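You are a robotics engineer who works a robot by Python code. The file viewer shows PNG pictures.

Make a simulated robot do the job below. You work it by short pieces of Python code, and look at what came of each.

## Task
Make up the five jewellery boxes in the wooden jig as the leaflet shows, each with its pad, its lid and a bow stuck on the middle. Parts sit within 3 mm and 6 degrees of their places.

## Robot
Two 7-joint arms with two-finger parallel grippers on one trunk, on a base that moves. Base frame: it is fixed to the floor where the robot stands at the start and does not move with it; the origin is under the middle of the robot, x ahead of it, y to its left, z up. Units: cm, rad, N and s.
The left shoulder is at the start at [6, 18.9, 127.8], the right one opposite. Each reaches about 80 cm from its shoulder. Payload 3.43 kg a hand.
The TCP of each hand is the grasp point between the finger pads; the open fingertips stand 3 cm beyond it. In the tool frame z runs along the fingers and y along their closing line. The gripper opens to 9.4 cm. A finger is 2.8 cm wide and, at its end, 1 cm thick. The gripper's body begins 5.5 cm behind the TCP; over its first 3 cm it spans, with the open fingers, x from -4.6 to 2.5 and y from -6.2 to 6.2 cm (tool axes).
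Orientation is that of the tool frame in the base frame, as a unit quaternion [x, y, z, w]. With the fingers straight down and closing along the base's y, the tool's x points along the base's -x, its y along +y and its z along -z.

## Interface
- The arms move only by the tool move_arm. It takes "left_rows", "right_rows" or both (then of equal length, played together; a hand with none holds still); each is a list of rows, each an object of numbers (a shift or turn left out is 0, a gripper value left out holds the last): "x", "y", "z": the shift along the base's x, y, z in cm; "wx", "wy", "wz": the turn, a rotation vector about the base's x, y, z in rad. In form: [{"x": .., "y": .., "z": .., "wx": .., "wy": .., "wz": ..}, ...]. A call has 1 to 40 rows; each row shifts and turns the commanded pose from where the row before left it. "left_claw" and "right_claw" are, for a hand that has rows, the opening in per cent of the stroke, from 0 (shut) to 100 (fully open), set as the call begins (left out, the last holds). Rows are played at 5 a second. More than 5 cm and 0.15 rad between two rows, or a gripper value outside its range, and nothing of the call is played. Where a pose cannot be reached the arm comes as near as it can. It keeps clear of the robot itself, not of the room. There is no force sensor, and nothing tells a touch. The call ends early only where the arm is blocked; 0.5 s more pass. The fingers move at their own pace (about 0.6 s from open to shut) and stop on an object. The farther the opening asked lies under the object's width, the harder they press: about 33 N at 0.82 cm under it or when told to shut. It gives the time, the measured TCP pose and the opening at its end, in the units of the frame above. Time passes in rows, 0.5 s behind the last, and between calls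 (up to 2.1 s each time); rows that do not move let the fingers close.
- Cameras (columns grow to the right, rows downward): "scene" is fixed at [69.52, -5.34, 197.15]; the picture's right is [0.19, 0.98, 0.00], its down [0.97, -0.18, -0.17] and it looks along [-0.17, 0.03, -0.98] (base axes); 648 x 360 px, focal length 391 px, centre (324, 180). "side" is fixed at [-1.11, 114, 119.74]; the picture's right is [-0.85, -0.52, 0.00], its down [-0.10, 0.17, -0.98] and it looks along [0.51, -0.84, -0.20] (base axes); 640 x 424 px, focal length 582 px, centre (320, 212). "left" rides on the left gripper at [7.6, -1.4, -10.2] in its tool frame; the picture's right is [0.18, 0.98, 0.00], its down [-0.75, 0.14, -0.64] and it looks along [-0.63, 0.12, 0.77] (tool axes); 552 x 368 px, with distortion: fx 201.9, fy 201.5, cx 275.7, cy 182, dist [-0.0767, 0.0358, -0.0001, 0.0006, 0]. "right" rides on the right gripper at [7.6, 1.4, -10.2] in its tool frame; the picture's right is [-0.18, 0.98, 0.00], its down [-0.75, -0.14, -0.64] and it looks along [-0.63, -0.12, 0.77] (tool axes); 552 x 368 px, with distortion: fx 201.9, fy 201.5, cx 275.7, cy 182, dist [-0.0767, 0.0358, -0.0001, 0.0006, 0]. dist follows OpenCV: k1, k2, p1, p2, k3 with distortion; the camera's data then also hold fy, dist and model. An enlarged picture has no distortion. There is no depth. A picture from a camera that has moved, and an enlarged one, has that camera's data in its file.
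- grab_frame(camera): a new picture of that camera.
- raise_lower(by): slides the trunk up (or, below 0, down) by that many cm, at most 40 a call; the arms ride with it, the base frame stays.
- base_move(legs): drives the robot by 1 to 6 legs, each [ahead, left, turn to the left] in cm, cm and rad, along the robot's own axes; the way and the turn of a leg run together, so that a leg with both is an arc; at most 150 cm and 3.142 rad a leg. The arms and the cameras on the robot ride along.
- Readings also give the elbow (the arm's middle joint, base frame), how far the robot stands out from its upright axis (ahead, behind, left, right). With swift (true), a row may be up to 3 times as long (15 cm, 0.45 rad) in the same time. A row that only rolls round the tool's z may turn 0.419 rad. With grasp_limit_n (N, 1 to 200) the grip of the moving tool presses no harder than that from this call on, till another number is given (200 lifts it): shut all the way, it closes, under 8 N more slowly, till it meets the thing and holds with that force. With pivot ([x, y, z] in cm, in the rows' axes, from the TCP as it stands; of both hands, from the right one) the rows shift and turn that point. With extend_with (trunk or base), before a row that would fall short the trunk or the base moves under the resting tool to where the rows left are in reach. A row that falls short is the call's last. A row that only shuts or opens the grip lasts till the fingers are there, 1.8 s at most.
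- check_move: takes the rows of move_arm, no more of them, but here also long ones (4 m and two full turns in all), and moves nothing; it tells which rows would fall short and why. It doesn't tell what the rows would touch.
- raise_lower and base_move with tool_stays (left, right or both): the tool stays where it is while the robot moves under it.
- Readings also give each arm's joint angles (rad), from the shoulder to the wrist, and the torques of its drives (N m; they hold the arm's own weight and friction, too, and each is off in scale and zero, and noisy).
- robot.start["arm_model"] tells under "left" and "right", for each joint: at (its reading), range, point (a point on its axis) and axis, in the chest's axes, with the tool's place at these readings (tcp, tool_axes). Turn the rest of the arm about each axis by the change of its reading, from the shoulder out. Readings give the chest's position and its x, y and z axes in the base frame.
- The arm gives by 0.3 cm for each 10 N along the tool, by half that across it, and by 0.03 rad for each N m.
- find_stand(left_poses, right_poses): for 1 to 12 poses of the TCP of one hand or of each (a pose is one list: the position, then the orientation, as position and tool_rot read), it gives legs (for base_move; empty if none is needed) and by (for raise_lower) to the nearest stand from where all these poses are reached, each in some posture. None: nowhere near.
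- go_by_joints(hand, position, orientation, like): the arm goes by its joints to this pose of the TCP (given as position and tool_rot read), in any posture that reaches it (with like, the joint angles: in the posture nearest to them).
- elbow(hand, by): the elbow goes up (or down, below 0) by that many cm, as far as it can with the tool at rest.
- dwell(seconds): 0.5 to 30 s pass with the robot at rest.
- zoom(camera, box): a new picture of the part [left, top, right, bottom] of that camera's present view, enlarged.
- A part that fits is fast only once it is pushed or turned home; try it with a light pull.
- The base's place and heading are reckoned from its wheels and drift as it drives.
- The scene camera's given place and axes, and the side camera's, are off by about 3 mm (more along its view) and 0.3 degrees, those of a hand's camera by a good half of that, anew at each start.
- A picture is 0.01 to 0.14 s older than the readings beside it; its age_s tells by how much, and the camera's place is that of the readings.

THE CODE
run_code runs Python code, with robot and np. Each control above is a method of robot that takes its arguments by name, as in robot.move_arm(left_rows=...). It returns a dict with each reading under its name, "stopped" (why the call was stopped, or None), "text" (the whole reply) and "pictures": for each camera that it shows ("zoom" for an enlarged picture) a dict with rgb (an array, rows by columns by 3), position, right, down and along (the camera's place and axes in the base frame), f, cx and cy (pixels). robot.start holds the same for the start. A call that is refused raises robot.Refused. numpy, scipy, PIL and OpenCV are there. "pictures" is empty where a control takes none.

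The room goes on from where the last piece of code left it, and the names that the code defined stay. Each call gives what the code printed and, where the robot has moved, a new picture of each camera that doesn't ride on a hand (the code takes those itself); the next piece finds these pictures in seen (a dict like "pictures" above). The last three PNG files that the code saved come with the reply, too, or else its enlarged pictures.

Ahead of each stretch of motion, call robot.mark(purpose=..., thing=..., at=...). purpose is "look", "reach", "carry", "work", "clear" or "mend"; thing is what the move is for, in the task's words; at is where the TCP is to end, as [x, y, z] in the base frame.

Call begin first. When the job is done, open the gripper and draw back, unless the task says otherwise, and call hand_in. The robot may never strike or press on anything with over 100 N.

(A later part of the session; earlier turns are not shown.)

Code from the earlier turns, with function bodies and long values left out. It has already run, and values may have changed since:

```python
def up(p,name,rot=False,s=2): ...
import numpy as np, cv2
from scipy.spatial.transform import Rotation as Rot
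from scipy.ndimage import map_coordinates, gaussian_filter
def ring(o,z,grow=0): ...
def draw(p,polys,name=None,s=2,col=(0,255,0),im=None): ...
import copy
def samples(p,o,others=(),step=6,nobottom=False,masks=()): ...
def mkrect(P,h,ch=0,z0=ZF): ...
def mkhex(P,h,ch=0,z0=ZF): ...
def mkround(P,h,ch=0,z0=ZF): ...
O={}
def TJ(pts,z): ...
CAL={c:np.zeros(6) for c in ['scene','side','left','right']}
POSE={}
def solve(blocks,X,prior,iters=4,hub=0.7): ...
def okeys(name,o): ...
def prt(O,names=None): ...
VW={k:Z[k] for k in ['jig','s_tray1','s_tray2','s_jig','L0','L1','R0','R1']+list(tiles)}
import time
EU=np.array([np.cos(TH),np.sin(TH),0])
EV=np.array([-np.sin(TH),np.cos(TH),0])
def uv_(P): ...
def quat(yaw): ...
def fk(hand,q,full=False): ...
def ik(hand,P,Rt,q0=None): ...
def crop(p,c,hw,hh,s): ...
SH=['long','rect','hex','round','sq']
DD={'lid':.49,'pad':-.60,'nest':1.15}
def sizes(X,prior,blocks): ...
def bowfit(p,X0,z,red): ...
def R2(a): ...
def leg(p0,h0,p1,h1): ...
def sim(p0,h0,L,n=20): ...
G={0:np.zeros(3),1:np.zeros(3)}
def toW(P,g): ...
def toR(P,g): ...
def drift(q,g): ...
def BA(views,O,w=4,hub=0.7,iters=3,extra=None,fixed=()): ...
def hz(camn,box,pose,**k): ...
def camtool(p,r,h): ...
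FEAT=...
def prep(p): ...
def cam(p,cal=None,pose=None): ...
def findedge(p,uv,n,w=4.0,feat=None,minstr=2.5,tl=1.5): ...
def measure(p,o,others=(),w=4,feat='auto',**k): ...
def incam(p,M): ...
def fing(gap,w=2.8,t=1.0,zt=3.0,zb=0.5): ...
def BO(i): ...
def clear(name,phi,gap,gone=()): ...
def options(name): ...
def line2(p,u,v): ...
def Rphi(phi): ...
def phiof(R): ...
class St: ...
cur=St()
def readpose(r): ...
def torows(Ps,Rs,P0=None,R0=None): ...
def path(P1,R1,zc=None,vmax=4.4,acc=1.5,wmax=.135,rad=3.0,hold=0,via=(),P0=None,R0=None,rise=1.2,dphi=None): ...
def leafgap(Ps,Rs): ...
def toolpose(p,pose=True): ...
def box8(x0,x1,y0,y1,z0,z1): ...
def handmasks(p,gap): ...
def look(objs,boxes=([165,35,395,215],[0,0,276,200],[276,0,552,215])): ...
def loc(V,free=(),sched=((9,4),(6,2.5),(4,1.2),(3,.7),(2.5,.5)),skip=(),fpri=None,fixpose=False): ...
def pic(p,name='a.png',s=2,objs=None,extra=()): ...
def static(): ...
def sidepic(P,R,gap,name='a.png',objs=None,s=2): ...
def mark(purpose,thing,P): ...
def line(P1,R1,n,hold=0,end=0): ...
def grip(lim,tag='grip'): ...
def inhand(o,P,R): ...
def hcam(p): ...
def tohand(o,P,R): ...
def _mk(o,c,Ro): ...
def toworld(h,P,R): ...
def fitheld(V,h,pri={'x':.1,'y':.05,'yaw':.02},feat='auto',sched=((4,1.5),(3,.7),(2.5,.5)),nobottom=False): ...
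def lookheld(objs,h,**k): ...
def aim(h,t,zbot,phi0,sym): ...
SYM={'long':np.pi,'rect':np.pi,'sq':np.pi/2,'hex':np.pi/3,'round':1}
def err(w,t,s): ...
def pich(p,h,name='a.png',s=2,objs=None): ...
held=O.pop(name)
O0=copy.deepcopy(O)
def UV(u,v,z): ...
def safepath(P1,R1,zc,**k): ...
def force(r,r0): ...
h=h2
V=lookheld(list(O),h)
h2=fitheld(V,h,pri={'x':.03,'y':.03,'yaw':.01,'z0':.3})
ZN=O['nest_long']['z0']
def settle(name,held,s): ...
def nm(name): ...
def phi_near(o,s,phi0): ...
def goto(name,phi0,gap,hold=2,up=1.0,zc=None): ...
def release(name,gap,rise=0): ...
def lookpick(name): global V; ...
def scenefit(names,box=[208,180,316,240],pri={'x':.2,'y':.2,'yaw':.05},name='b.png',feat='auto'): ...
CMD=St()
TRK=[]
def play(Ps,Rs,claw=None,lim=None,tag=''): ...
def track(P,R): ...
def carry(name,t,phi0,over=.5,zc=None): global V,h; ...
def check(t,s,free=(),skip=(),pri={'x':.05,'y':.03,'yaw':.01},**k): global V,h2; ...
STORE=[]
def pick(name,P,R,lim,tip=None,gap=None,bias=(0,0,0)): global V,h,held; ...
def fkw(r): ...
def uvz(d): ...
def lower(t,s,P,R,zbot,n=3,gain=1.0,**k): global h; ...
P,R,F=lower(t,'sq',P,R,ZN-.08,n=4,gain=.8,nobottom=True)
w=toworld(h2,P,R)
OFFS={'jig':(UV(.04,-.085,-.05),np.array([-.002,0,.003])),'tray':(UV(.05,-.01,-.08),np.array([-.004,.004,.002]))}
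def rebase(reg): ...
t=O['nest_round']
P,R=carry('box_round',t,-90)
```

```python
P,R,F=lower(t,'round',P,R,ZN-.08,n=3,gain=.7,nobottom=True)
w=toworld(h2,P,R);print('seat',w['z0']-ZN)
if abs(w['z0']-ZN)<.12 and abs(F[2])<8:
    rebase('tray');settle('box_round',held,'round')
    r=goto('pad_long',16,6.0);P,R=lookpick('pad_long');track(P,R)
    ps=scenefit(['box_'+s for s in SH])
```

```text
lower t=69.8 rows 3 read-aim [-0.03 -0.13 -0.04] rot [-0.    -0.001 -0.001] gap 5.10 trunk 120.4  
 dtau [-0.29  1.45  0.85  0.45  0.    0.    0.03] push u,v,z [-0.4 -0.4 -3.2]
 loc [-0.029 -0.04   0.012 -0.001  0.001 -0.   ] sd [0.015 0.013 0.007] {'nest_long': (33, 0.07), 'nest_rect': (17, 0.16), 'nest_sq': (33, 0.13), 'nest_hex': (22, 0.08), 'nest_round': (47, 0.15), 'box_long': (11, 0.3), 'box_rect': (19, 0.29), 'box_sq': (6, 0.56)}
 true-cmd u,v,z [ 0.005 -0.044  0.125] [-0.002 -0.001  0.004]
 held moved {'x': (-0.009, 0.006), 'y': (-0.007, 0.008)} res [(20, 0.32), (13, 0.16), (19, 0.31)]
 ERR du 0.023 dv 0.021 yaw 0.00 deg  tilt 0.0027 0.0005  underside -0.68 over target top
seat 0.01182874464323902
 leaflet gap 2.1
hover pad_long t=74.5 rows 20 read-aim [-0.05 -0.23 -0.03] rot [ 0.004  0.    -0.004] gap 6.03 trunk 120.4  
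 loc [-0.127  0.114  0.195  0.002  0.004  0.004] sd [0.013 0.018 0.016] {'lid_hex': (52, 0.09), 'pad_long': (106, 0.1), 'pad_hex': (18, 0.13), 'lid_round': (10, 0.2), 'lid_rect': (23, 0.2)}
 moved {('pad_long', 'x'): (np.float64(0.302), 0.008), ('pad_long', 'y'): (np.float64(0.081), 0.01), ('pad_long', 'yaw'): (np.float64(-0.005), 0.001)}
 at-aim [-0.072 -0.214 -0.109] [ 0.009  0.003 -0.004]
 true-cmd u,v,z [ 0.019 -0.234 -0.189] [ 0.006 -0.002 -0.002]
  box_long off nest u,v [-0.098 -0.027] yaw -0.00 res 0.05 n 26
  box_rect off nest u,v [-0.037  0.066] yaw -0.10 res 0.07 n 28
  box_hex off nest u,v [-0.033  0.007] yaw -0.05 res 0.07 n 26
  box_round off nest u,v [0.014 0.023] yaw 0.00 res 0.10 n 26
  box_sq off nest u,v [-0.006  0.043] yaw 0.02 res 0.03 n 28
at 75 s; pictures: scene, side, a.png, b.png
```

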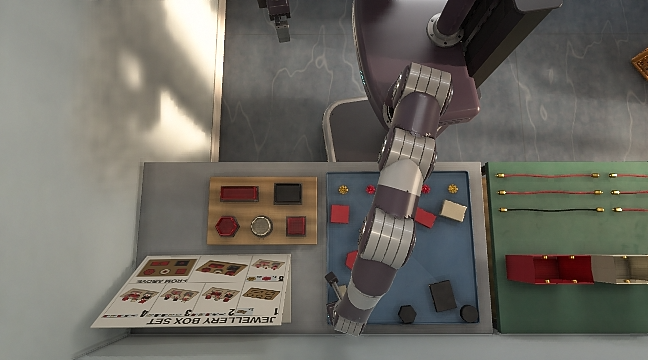

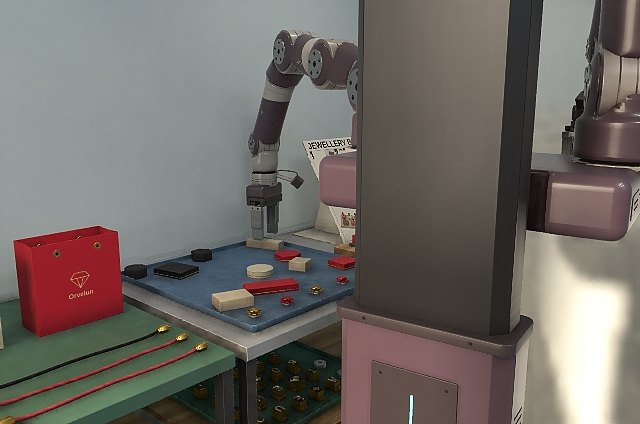

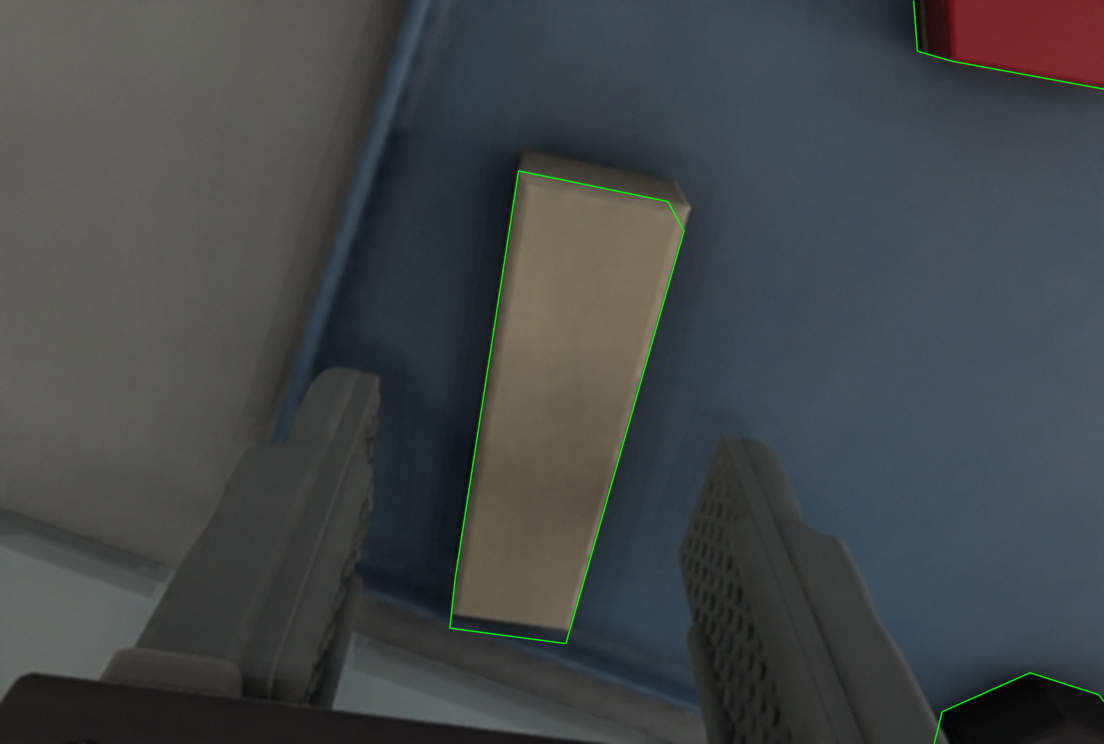

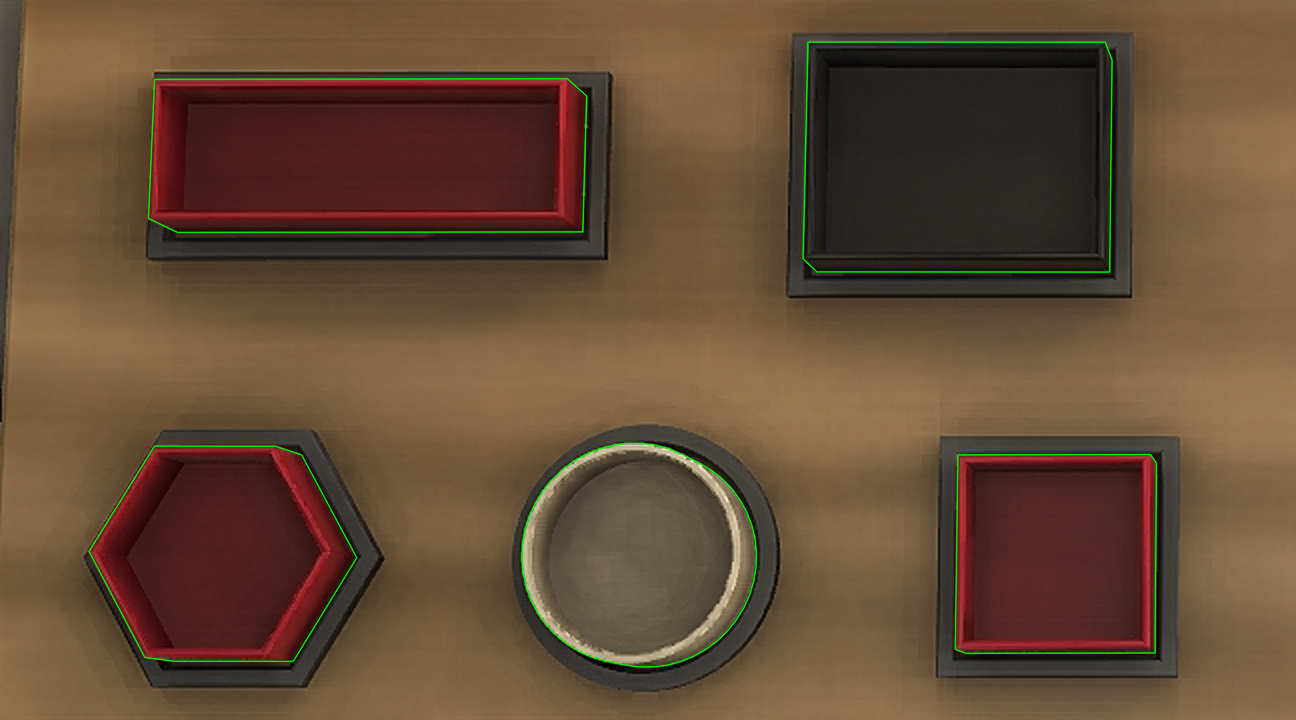

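```python
lib9=r'''
GATE={('cream','tray'):([1,0,-1],3,10),('red','tray'):([1,0,-1],0,10),('black','tray'):([1,0,-1],8,7),('red','wood'):([1,-1.9,0],0,10),('red','any'):([1,-1.9,0],0,10),('nest','wood'):([-1,0,1],12,8)}
def findedge(p,uv,n,w=4.0,feat=None,minstr=2.5,tl=1.5,gate=None):
    F=prep(p);t=np.arange(-w-2.5,w+2.51,0.25);T=np.stack([-n[:,1],n[:,0]],1);prof=0
    for a in (-tl,0,tl):
        pts=uv[:,None,:]+t[None,:,None]*n[:,None,:]+a*T[:,None,:]-0.5
        prof=prof+np.stack([map_coordinates(F[k],[pts[...,1],pts[...,0]],order=1,mode='nearest') for k in range(3)],-1)/3
    d=prof[:,7:-13]-prof[:,13:-7];tt=t[10:-10]
    g=np.linalg.norm(d,axis=-1) if feat is None else np.maximum(0,(d@np.atleast_2d(feat).T).max(-1))
    sc=g;gt=np.ones_like(g)
    if gate is not None:
        c=np.tanh((prof@np.array(gate[0],float)+gate[1])/gate[2]);gt=np.clip((c[:,:-20]-c[:,20:])/2,.02,1);sc=g*np.minimum(1,gt*1.6)**2
    i=np.argmax(sc*np.exp(-0.3*(tt/w)**2),1);r=np.arange(len(uv))
    for _ in range(4):
        i=np.clip(i,1,len(tt)-2);i=i+np.argmax(np.stack([g[r,i-1],g[r,i]+1e-6,g[r,i+1]]),0)-1
    ok=(i>1)&(i<len(tt)-2);i=np.clip(i,2,len(tt)-3)
    g0,g1,g2=g[r,i-2],g[r,i],g[r,i+2];den=g0-2*g1+g2
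    off=tt[i]+np.clip(0.25*(g0-g2)/np.where(den<-1e-6,den,-1e-6),-.5,.5)
    H,W=p['rgb'].shape[:2]
    ok&=(g1>minstr)&(gt[r,i]>.2)&(uv[:,0]>w+2)&(uv[:,0]<W-w-2)&(uv[:,1]>w+2)&(uv[:,1]<H-w-2)
    return off,ok,g1
def measure(p,o,others=(),w=4,feat='auto',**k):
    s=samples(p,o,others,**k)
    if s is None: return None
    gate=None
    if isinstance(feat,str): feat=FEAT.get((o['col'],o['bg']));gate=GATE.get((o['col'],o['bg']))
    I,Jx,F,N,u=s;off,ok,g=findedge(p,u,N,w,feat,gate=gate)
    if ok.sum()<3: return None
    return I[ok],Jx[ok],F[ok],N[ok],(u+off[:,None]*N)[ok]
'''
open('lib9.py','w').write(lib9);exec(lib9)
for k in ('x','y','yaw'): O['pad_long'][k]=O0['pad_long'][k]
POSE[V[0]['pose']]*=0
P,R=loc(V);print(P-cur.P)
STORE.append((V,copy.deepcopy(O),'pad_long'))
def addviews(Vs,Os):
    for i,p in enumerate(Vs):
        q=dict(p);q['objs']=[n for n in p['objs'] if n in Os and (Os[n]['bg']=='tray' or n.startswith('nest'))]
        far=[n for n in q['objs'] if n.startswith('nest')]
        if any(Os[n]['bg']=='wood' and not n.startswith('nest') for n in Os): q['objs']=[n for n in q['objs'] if n not in far]
        VW['H%s_%d'%(p['pose'],i)]=q
for Vs,Os,_ in STORE: addviews(Vs,Os)
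before=copy.deepcopy(O0)
t0=time.time()
for w,hub in [(4,1.5),(3,.7),(2.5,.5)]: sd,per,X=BA(VW,O0,w,hub,2,sizes)
print(time.time()-t0,per,G,CAL,{t:X[(t,'d')] for t in DD})
for n in O0: print('%-11s'%n,np.array([O0[n][k]-before[n][k] for k in ('x','y','yaw','z0','h','a')]))
print({p['pose']:POSE[p['pose']] for p in VW.values() if 'pose' in p})
```

```text
loc [-0.135  0.22   0.108  0.004  0.002  0.   ] sd [0.011 0.013 0.011] {'lid_hex': (52, 0.15), 'pad_long': (128, 0.29), 'pad_hex': (18, 0.42), 'lid_round': (10, 0.2), 'lid_rect': (23, 0.38)}
[-0.054 -0.25   0.011]
14.023435831069946 {'jig': 0.08, 's_tray1': 0.21, 's_tray2': 0.17, 's_jig': 0.11, 'L0': 0.14, 'L1': 0.13, 'R0': 0.08, 'R1': 0.27, 't00': 0.3, 't01': 0.25, 't10': 0.19, 't11': 0.11, 't20': 0.17, 't21': 0.26, 'j1': 0.07, 's_bow': 0.33, 'L2': 0.11, 'R2': 0.07, 'L3': 0.12, 'R3': 0.07, 'H11_0': 0.12, 'H11_1': 0.22, 'H11_2': 0.1, 'Hp25_0': 0.19, 'Hp25_1': 0.29, 'Hp25_2': 0.21, 'Hp29_0': 0.12, 'Hp29_1': 0.11, 'Hp29_2': 0.16, 'Hp33_0': 0.21, 'Hp33_1': 0.2, 'Hp33_2': 0.23} {0: array([0., 0., 0.]), 1: array([-0.633, -1.033, -0.015])} {'scene': array([ 0.085,  0.024,  0.207, -0.001, -0.   ,  0.005]), 'side': array([ 0.258,  0.015,  0.037, -0.002,  0.002, -0.002]), 'left': array([-0.12 ,  0.062,  0.061, -0.003, -0.   ,  0.   ]), 'right': array([-0.005,  0.037,  0.047, -0.   ,  0.001,  0.001])} {'lid': np.float64(0.5383191724815407), 'pad': np.float64(-0.6005406591315302), 'nest': np.float64(1.2080513979224452)}
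lid_sq      [-0.024 -0.018  0.     0.049 -0.01   0.003]
box_rect    [-0.018 -0.03   0.     0.049 -0.007 -0.001]
lid_long    [ 0.028 -0.096 -0.016  0.049 -0.013  0.02 ]
pad_rect    [-0.035 -0.066 -0.001  0.049 -0.006 -0.002]
pad_sq      [-0.033 -0.027 -0.001  0.049 -0.008 -0.01 ]
lid_round   [-0.035 -0.039  0.     0.049 -0.009  0.002]
lid_hex     [-0.042 -0.032  0.     0.049 -0.01   0.005]
box_hex     [-0.045 -0.05   0.     0.049 -0.007 -0.008]
box_round   [-0.045 -0.054  0.     0.049 -0.007 -0.011]
box_sq      [-0.053 -0.059  0.001  0.049 -0.007 -0.01 ]
pad_long    [-0.071 -0.    -0.004  0.049 -0.008  0.007]
pad_hex     [-0.057 -0.031  0.     0.049 -0.007 -0.007]
lid_rect    [-0.043 -0.054  0.005  0.049 -0.01   0.014]
pad_round   [-0.04  -0.099  0.     0.049 -0.01  -0.013]
nest_long   [-0.004  0.015  0.     0.04  -0.002  0.004]
nest_rect   [-0.008 -0.003  0.     0.04  -0.002 -0.002]
nest_sq     [-0.021 -0.003  0.     0.04  -0.002 -0.009]
nest_hex    [-0.015  0.022  0.     0.04  -0.002 -0.007]
nest_round  [-0.018  0.01   0.     0.04  -0.002 -0.009]
box_long    [-0.055 -0.027 -0.     0.049 -0.008  0.005]
{'pL0': array([-0.058, -0.079,  0.085,  0.001, -0.001,  0.   ]), 'pR0': array([ 0.073,  0.008,  0.042,  0.   , -0.   , -0.   ]), 'pL1': array([-0.02 , -0.034, -0.042, -0.   ,  0.   , -0.   ]), 'pR1': array([-0.012,  0.002, -0.031, -0.   ,  0.001,  0.001]), 'pL3': array([-0.004,  0.124, -0.014, -0.002,  0.   ,  0.   ]), 'pR3': array([-0.066,  0.021,  0.006, -0.   ,  0.001,  0.001]), 'p11': array([-0.009,  0.043, -0.095,  0.   ,  0.   , -0.001]), 'p25': array([ 0.042, -0.067,  0.053, -0.003, -0.002, -0.001]), 'p29': array([-0.011, -0.03 ,  0.04 , -0.001,  0.   ,  0.001]), 'p33': array([-0.04 ,  0.096, -0.005,  0.003,  0.002,  0.001])}
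at 75 s; pictures: none, as the robot has not moved
```

```python
MT=np.array([7.6,-1.405,-10.18])
for n in O:
    if O[n]['bg']=='tray' or n.startswith('nest'):
        for k in ('x','y','yaw','z0','h','a','b','ch'):
            if k in O0[n]: O[n][k]=O0[n][k]
ZT=O0['box_sq']['z0'];ZN=O0['nest_sq']['z0'];HB=O0['box_sq']['h']
for s in SH:
    for k in ('h','a','b'):
        if k in O0['box_'+s]: O['box_'+s][k]=O0['box_'+s][k]
    O['box_'+s]['z0']=ZN
ps=scenefit(['box_'+s for s in SH]);prt(O)
OFFS['jig']=(UV(.015,-.08,0),OFFS['jig'][1]);OFFS['tray']=(UV(.02,-.04,-.04),OFFS['tray'][1])
P,R=loc(V);print(P-cur.P);pic(V[0],'b.png')
pick('pad_long',P,R,10,tip=1.35,gap=4.0)
rebase('jig');t=O['box_long'];P,R=carry('pad_long',t,-90,over=.4)
```

```text
box_long off nest u,v [-0.096 -0.027] yaw -0.03 res 0.03 n 26
  box_rect off nest u,v [-0.036  0.06 ] yaw -0.12 res 0.08 n 28
  box_hex off nest u,v [-0.033  0.005] yaw -0.06 res 0.08 n 26
  box_round off nest u,v [0.013 0.019] yaw 0.00 res 0.11 n 26
  box_sq off nest u,v [-0.009  0.039] yaw 0.03 res 0.02 n 28
lid_sq      x 60.56 y 1.09 yaw 75.8 a 5.13 b 5.13 z0 80.52 h 1.39 ch 0.00
lid_long    x 64.97 y 23.45 yaw -37.7 a 3.93 b 10.53 z0 80.52 h 1.39 ch 0.00
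pad_rect    x 66.07 y 33.97 yaw -30.8 a 4.68 b 6.58 z0 80.52 h 2.04 ch 0.12
pad_sq      x 67.85 y 8.11 yaw -80.1 a 3.99 b 3.99 z0 80.52 h 2.05 ch 0.12
lid_round   x 73.19 y 16.08 yaw 0.0 a 5.74 b 0.00 z0 80.52 h 1.38 ch 0.00
lid_hex     x 74.80 y 3.02 yaw 7.5 a 5.53 b 0.00 z0 80.52 h 1.39 ch 0.00
pad_long    x 85.48 y -2.35 yaw -84.7 a 2.80 b 9.39 z0 80.52 h 2.05 ch 0.12
pad_hex     x 91.92 y 14.20 yaw -5.3 a 4.40 b 0.00 z0 80.52 h 2.04 ch 0.12
lid_rect    x 89.10 y 25.34 yaw -87.9 a 5.82 b 7.73 z0 80.52 h 1.38 ch 0.00
pad_round   x 95.15 y 31.31 yaw 0.0 a 4.59 b 0.00 z0 80.52 h 2.04 ch 0.12
nest_long   x 49.17 y -26.81 yaw -10.9 a 4.60 b 11.20 z0 82.08 h 0.69 ch 0.00
nest_rect   x 51.88 y -12.78 yaw -10.9 a 6.49 b 8.40 z0 82.08 h 0.69 ch 0.00
nest_sq     x 61.78 y -12.14 yaw -10.9 a 5.80 b 5.80 z0 82.08 h 0.69 ch 0.00
nest_hex    x 57.98 y -31.78 yaw -11.0 a 6.20 b 0.00 z0 82.08 h 0.69 ch 0.00
nest_round  x 59.88 y -21.96 yaw 0.0 a 6.40 b 0.00 z0 82.08 h 0.69 ch 0.00
box_long    x 49.07 y -26.82 yaw -11.0 a 3.40 b 9.99 z0 82.08 h 2.73 ch 0.00
box_rect    x 51.85 y -12.71 yaw -11.1 a 5.28 b 7.19 z0 82.08 h 2.73 ch 0.00
box_hex     x 57.95 y -31.77 yaw -11.0 a 4.99 b 0.00 z0 82.08 h 2.73 ch 0.00
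box_sq      x 61.78 y -12.10 yaw -10.9 a 4.59 b 4.59 z0 82.08 h 2.73 ch 0.00
box_round   x 59.90 y -21.94 yaw 0.0 a 5.20 b 0.00 z0 82.08 h 2.73 ch 0.00
 loc [-0.044  0.095 -0.003  0.003  0.002  0.001] sd [0.01  0.013 0.011] {'lid_hex': (52, 0.12), 'pad_long': (128, 0.2), 'pad_hex': (18, 0.34), 'lid_round': (10, 0.21), 'lid_rect': (23, 0.38)}
[-0.145 -0.242  0.01 ]
down t=75.7 rows 4 read-aim [ 0.14  0.1  -0.07] rot [-0.006  0.002 -0.001] gap 3.99 trunk 120.4  
grip t=76.8 rows 1 read-aim [ 0.12  0.08 -0.06] rot [-0.006 -0.    -0.001] gap 2.77 trunk 120.4  
 loc [ 0.038 -0.167 -0.03   0.001  0.002  0.003] sd [0.02  0.025 0.011] {'lid_hex': (47, 0.09), 'pad_long': (86, 0.19), 'pad_hex': (13, 0.28), 'lid_rect': (16, 0.18)}
 moved {('pad_long', 'x'): (np.float64(-0.035), 0.007), ('pad_long', 'y'): (np.float64(0.074), 0.013), ('pad_long', 'yaw'): (np.float64(0.005), 0.002)}
 true-cmd u,v,z [ 0.008 -0.178 -0.119] [ 0.002  0.001 -0.001]
 in hand {'x': -0.099, 'y': 0.002, 'z0': -4.302, 'yaw': -1.566, 'tx': 0.001, 'ty': -0.003} gap 2.77
 leaflet gap 2.7
carry pad_long t=81.1 rows 19 read-aim [ 0.07  0.02 -0.31] rot [-0.003 -0.003 -0.001] gap 2.77 trunk 120.4  
 loc [ 0.012 -0.007  0.076  0.    -0.001 -0.001] sd [0.024 0.02  0.014] {'nest_long': (60, 0.13), 'nest_hex': (41, 0.1), 'nest_round': (46, 0.11), 'box_long': (23, 0.17), 'box_hex': (39, 0.24), 'box_round': (46, 0.18)}
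 true-cmd u,v,z [ 0.107 -0.004 -0.126] [-0.003  0.003  0.   ]
 held moved {'x': (-0.024, 0.004), 'y': (-0.019, 0.006), 'yaw': (-0.004, 0.002)} res [(35, 0.16), (23, 0.17), (29, 0.09)]
 ERR du 0.073 dv 0.089 yaw -0.40 deg  tilt -0.0060 0.0002  underside 0.27 over target top
at 81 s; pictures: scene, side, b.png, c.png, a.png
```

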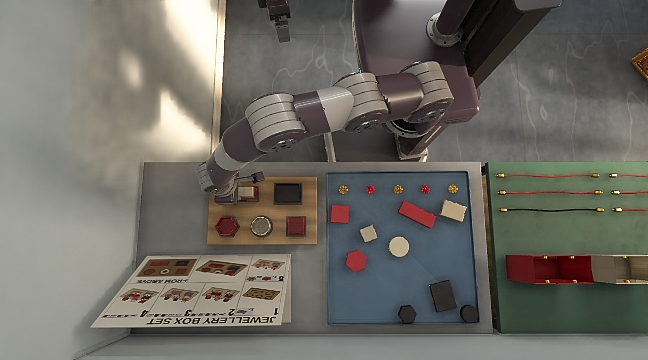

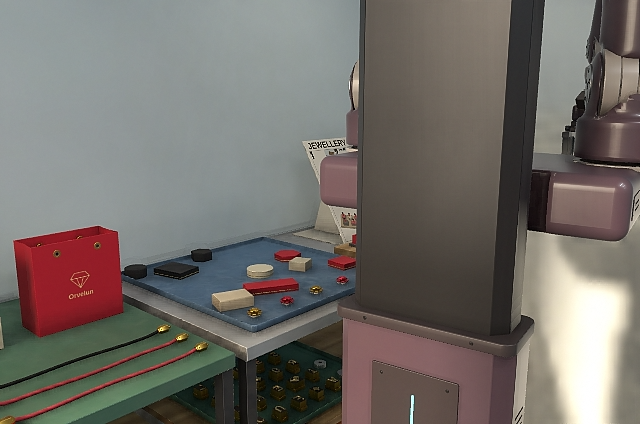

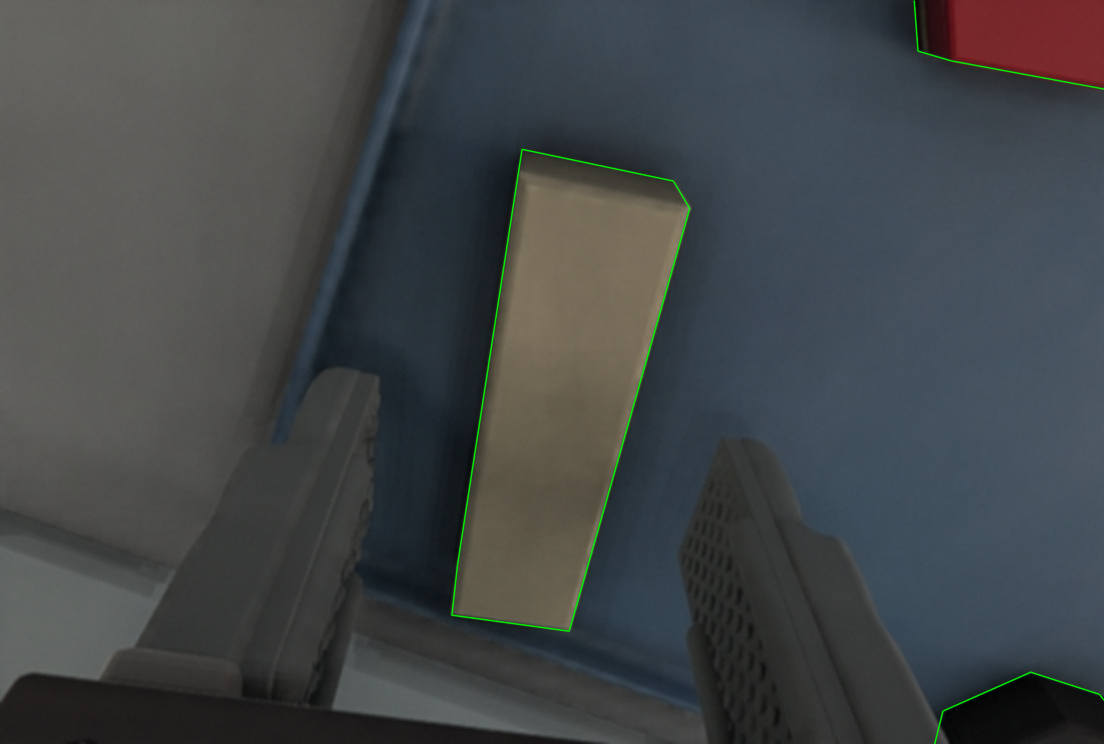

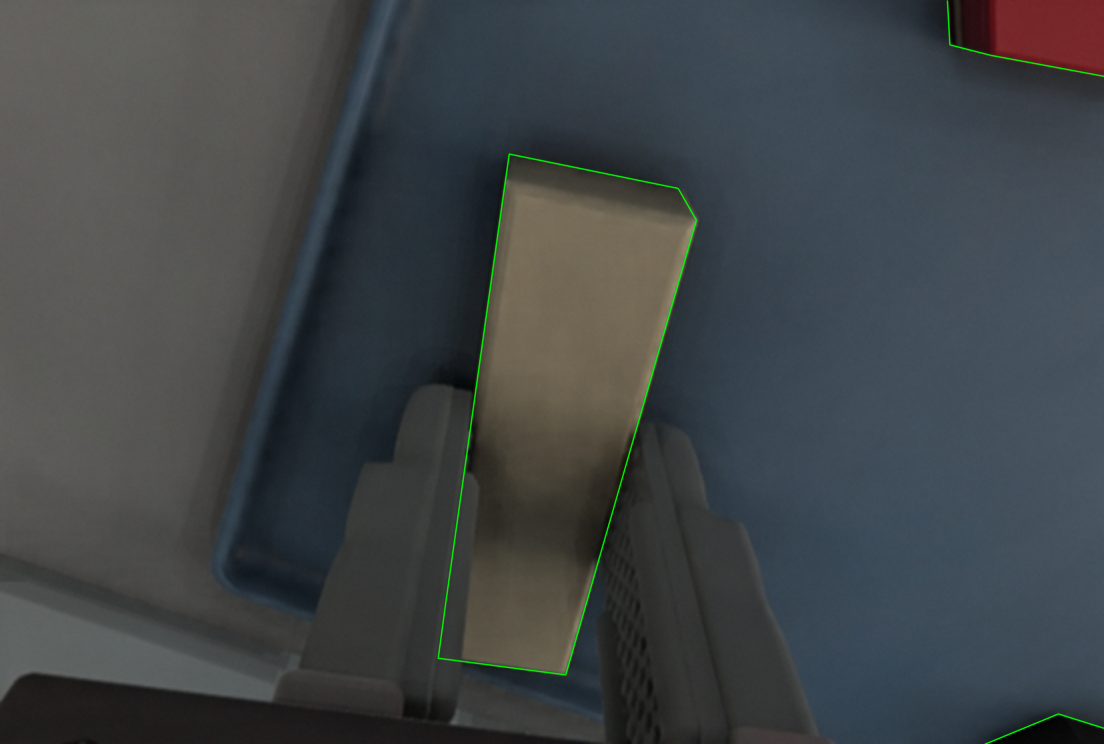

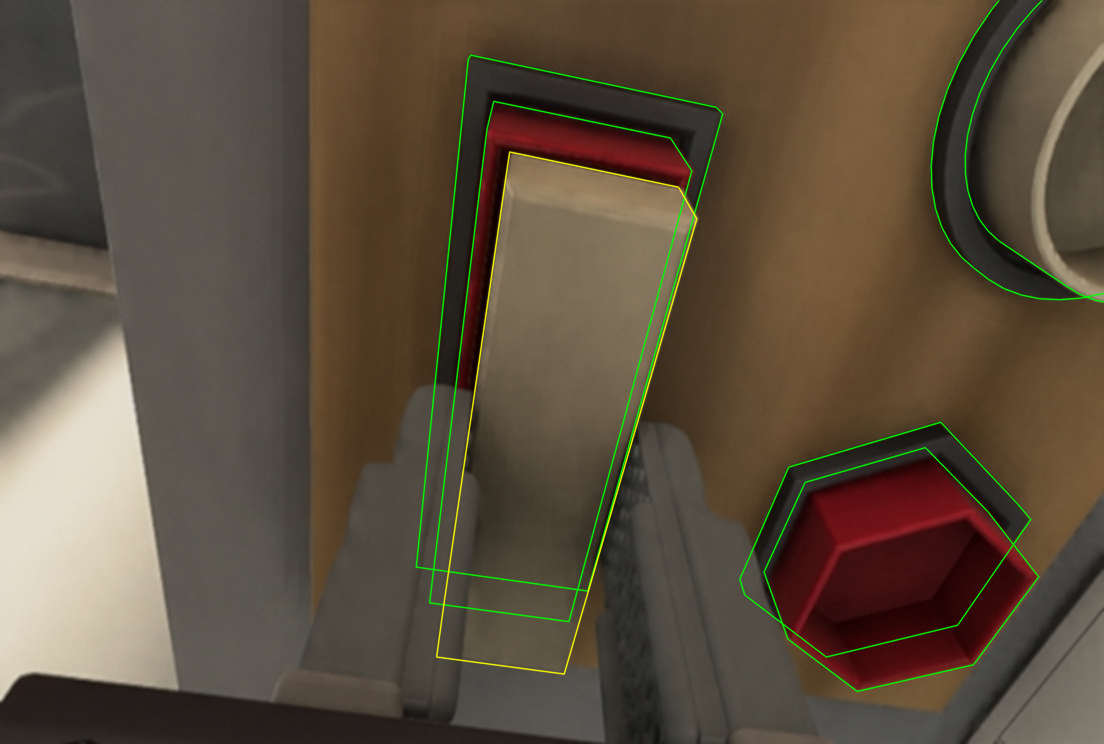

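```python
def enter(t,s,P,R,zbot,gain=.8,bias=(0,0),**k):
    global h
    h=h2;cur.P,cur.R=P,R;w=toworld(h,P,R);r0=cur.r
    a=0 if s=='round' else (w['yaw']-t['yaw']+SYM[s]/2)%SYM[s]-SYM[s]/2
    d=np.array([gain*(t['x']-w['x']),gain*(t['y']-w['y']),0])+UV(*bias,0);dz=zbot-w['z0'];R1=Rot.from_euler('z',-a*.7)*R
    Ps=[P+d+[0,0,dz*f] for f in (.1,.45,1)]
    r=play(Ps,[R1]*3,tag='enter');F=force(r,r0)
    P,R=check(t,s,**k);return P,R,F
rfree=cur.r
P,R,F=enter(t,'long',P,R,ZN+HB-.3,bias=(.02,0),free=['box_long'],nobottom=True)
```

```text
enter t=82.2 rows 3 read-aim [ 0.09 -0.06 -0.02] rot [ 0.002 -0.002 -0.   ] gap 2.77 trunk 120.4  
 dtau [ 1.15 -0.27 -0.23  0.31 -0.01  0.04 -0.06] push u,v,z [1.9 1.6 1.2]
 loc [ 0.064 -0.015  0.044  0.001 -0.001  0.   ] sd [0.027 0.019 0.014] {'nest_long': (62, 0.1), 'nest_hex': (45, 0.1), 'nest_round': (47, 0.11), 'box_long': (24, 0.08), 'box_hex': (36, 0.14), 'box_round': (44, 0.15)}
 moved {('box_long', 'x'): (np.float64(-0.008), 0.01), ('box_long', 'y'): (np.float64(0.019), 0.012), ('box_long', 'yaw'): (np.float64(-0.002), 0.003)}
 true-cmd u,v,z [ 0.054 -0.036 -0.047] [-0.002  0.004  0.002]
 held moved {'x': (-0.076, 0.008), 'y': (0.009, 0.005), 'yaw': (-0.002, 0.001)} res [(16, 0.09), (10, 0.04), (14, 0.09)]
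 ERR du -0.002 dv 0.046 yaw 0.05 deg  tilt -0.0052 0.0014  underside -0.22 over target top
at 82 s; pictures: scene, side, a.png
```

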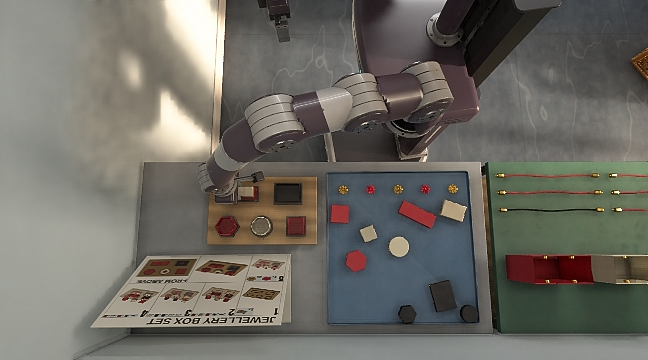

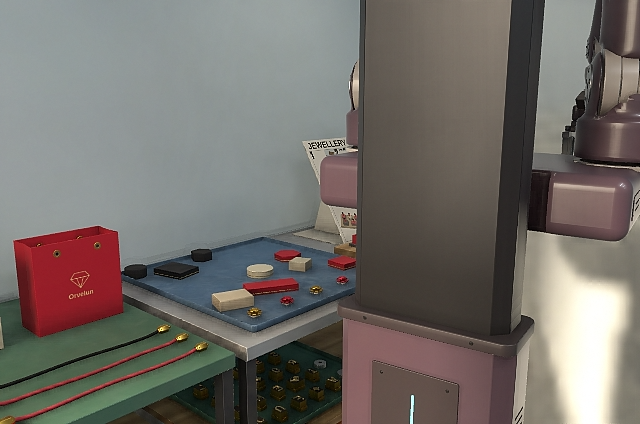

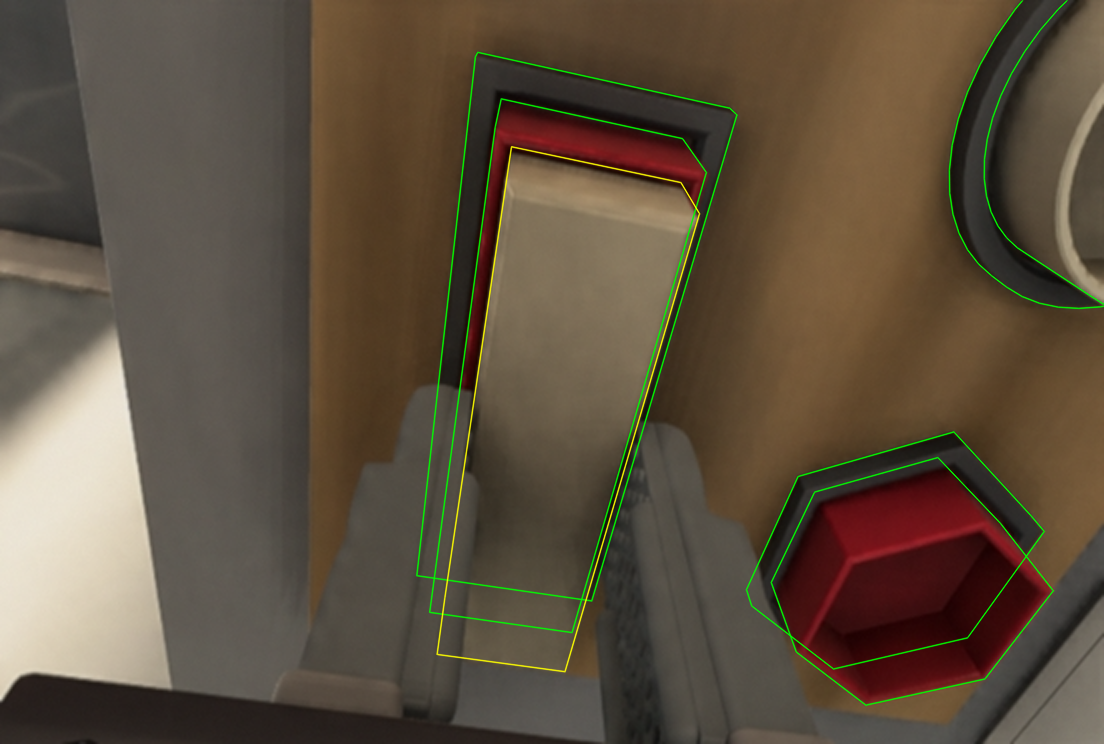

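```python
def padfit(V,o,feat=None,rim=None):
    """height and tilt of a pad's top from its visible top edges"""
    pass
cur.P,cur.R=P,R
P1=np.array([P[0],P[1],ZN+HB+.17+3]);r=play(*line(P1,R,2),tag='deeper');force(r,rfree)
mark('clear',nm('pad_long'),P1)
r=play([cur.P],[cur.R],claw=5.7,tag='open')
V=look(list(O));P,R=loc(V,free=['box_long'],fpri={'x':.04,'y':.04,'yaw':.01});track(P,R)
b=O['box_long'];pd=dict(held,x=b['x'],y=b['y'],yaw=b['yaw'],z0=ZN+.22)
q=cam(V[0]);im=draw(q,[ring(b,ZN+HB),ring(b,ZN+HB,-.24)],None,2);draw(q,[ring(pd,pd['z0']+pd['h'],-.12)],'a.png',2,(255,255,0),im)
up(V[0],'b.png')
```

```text
deeper t=82.8 rows 2 read-aim [ 0.07  0.06 -0.02] rot [ 0.002 -0.002 -0.002] gap 2.77 trunk 120.4  
 dtau [ 1.08 -0.17 -0.32  0.21 -0.06 -0.01 -0.07] push u,v,z [1.9 1.1 0.8]
open t=83.5 rows 1 read-aim [ 0.04 -0.05  0.03] rot [ 0.002 -0.002 -0.002] gap 5.69 trunk 120.4  
 loc [-0.033  0.111  0.054 -0.    -0.001  0.002] sd [0.02  0.018 0.011] {'nest_long': (96, 0.1), 'nest_hex': (39, 0.17), 'nest_round': (47, 0.13), 'box_long': (108, 0.13), 'box_hex': (28, 0.15), 'box_round': (46, 0.15)}
 moved {('box_long', 'x'): (np.float64(0.016), 0.006), ('box_long', 'y'): (np.float64(-0.014), 0.012), ('box_long', 'yaw'): (np.float64(0.004), 0.001)}
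 true-cmd u,v,z [ 0.067 -0.065 -0.05 ] [0.    0.003 0.003]
at 84 s; pictures: scene, side, a.png, b.png
```

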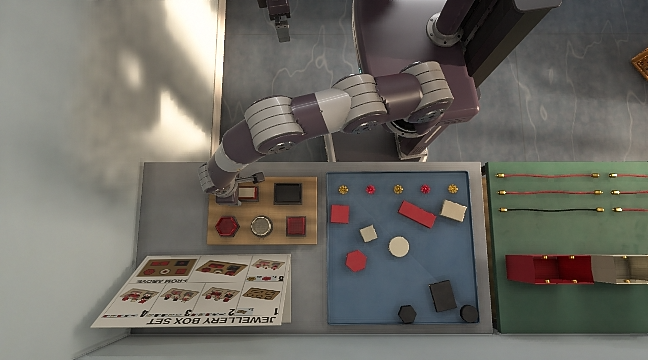

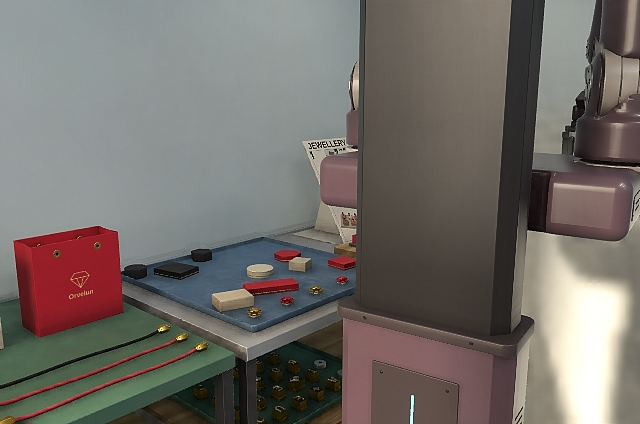

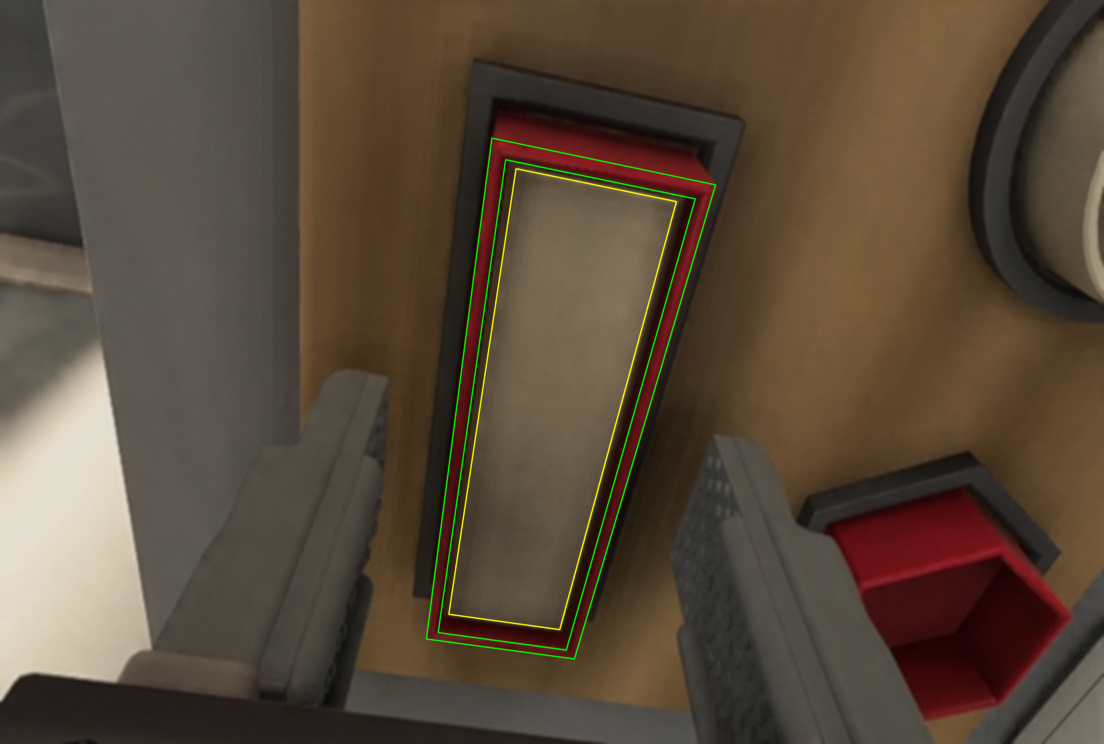

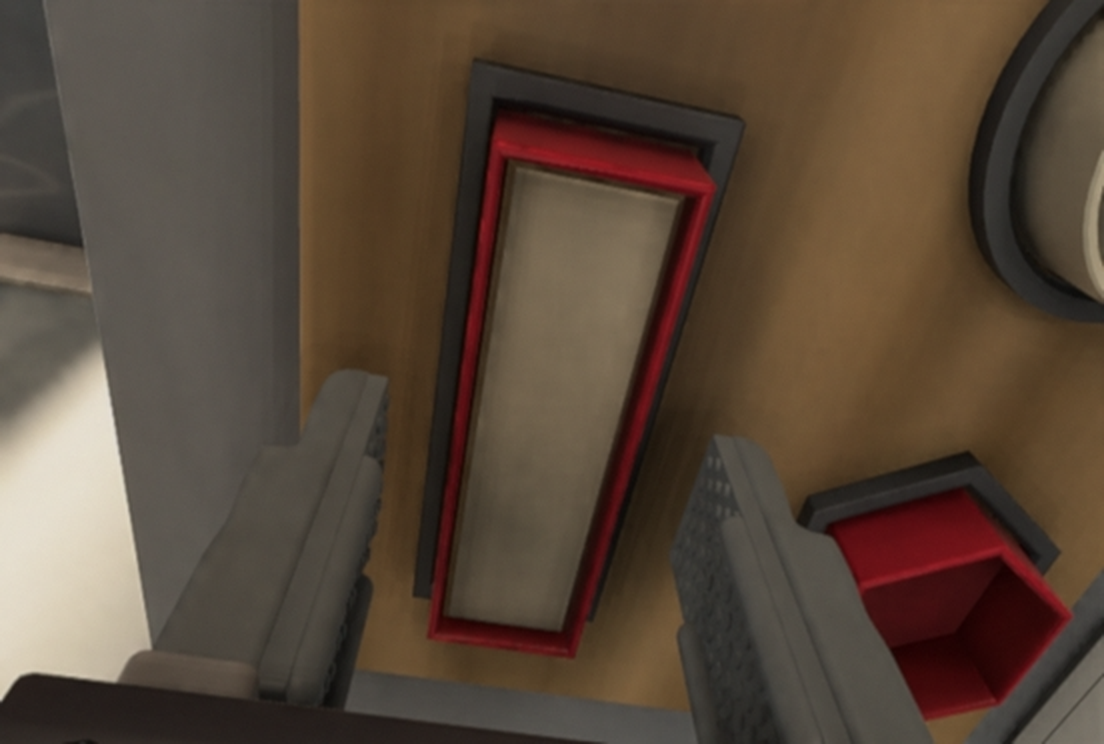

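```python
rebase('tray');r=goto('pad_rect',-110,5.7,hold=0);P,R=lookpick('pad_rect');track(P,R)
ps=scenefit(['box_'+s for s in SH])
d=uvz(P-cur.P);assert np.abs(d).max()<.4
pick('pad_rect',P,R,10,tip=1.35)
rebase('jig');t=O['box_rect'];P,R=carry('pad_rect',t,-90,over=.4)
```

```text
leaflet gap 12.3
hover pad_rect t=88.5 rows 19 read-aim [ 0.09 -0.04 -0.34] rot [-0.003  0.001  0.003] gap 5.69 trunk 120.0  
 loc [-0.066  0.119 -0.061  0.004  0.    -0.   ] sd [0.024 0.031 0.021] {'lid_long': (20, 0.14), 'pad_rect': (153, 0.11), 'pad_hex': (10, 0.2), 'lid_rect': (28, 0.22)}
 moved {('pad_rect', 'x'): (np.float64(-0.026), 0.017), ('pad_rect', 'y'): (np.float64(0.012), 0.014), ('pad_rect', 'yaw'): (np.float64(-0.001), 0.003)}
 at-aim [ 0.091 -0.048 -0.165] [ 0.001 -0.001  0.004]
 true-cmd u,v,z [ 0.119 -0.07  -0.205] [-0.001  0.004  0.006]
  box_long off nest u,v [-0.095 -0.03 ] yaw -0.05 res 0.04 n 26
  box_rect off nest u,v [-0.036  0.061] yaw -0.11 res 0.08 n 28
  box_hex off nest u,v [-0.033  0.003] yaw -0.06 res 0.06 n 26
  box_round off nest u,v [0.014 0.018] yaw 0.00 res 0.09 n 26
  box_sq off nest u,v [-0.01   0.038] yaw 0.03 res 0.03 n 28
down t=89.6 rows 3 read-aim [ 0.11 -0.14 -0.04] rot [-0.004  0.003 -0.007] gap 5.69 trunk 120.0  
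grip t=90.9 rows 1 read-aim [ 0.07 -0.22 -0.  ] rot [ 0.001 -0.002 -0.005] gap 4.65 trunk 120.0  
 loc [ 0.085  0.05   0.007  0.003 -0.001  0.001] sd [0.036 0.04  0.021] {'lid_long': (8, 0.11), 'pad_rect': (102, 0.08), 'pad_hex': (5, 0.31), 'lid_rect': (23, 0.17)}
 moved {('pad_rect', 'x'): (np.float64(0.042), 0.03), ('pad_rect', 'y'): (np.float64(-0.002), 0.023), ('pad_rect', 'yaw'): (np.float64(-0.008), 0.003)}
 true-cmd u,v,z [ 0.183 -0.101 -0.112] [ 0.002  0.002 -0.   ]
 in hand {'x': -0.013, 'y': -0.036, 'z0': -4.444, 'yaw': 1.569, 'tx': -0.0, 'ty': -0.004} gap 4.65
 leaflet gap 13.9
carry pad_rect t=95.1 rows 16 read-aim [ 0.31  0.04 -0.18] rot [ 0.     0.    -0.004] gap 4.65 trunk 120.2  
 loc [-0.008 -0.031  0.105  0.001  0.     0.001] sd [0.023 0.024 0.008] {'nest_long': (34, 0.06), 'nest_rect': (60, 0.11), 'nest_sq': (57, 0.1), 'nest_round': (16, 0.2), 'box_long': (4, 0.23), 'box_rect': (6, 0.3), 'box_sq': (55, 0.2), 'box_round': (10, 0.21)}
 true-cmd u,v,z [ 0.242 -0.005 -0.182] [-0.003 -0.002  0.002]
 held moved {'x': (-0.008, 0.004), 'y': (0.005, 0.008), 'yaw': (-0.002, 0.003)} res [(40, 0.15), (25, 0.07), (39, 0.09)]
 ERR du 0.237 dv 0.081 yaw -0.16 deg  tilt -0.0046 -0.0002  underside 0.22 over target top
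at 95 s; pictures: scene, side, b.png, c.png, a.png
```

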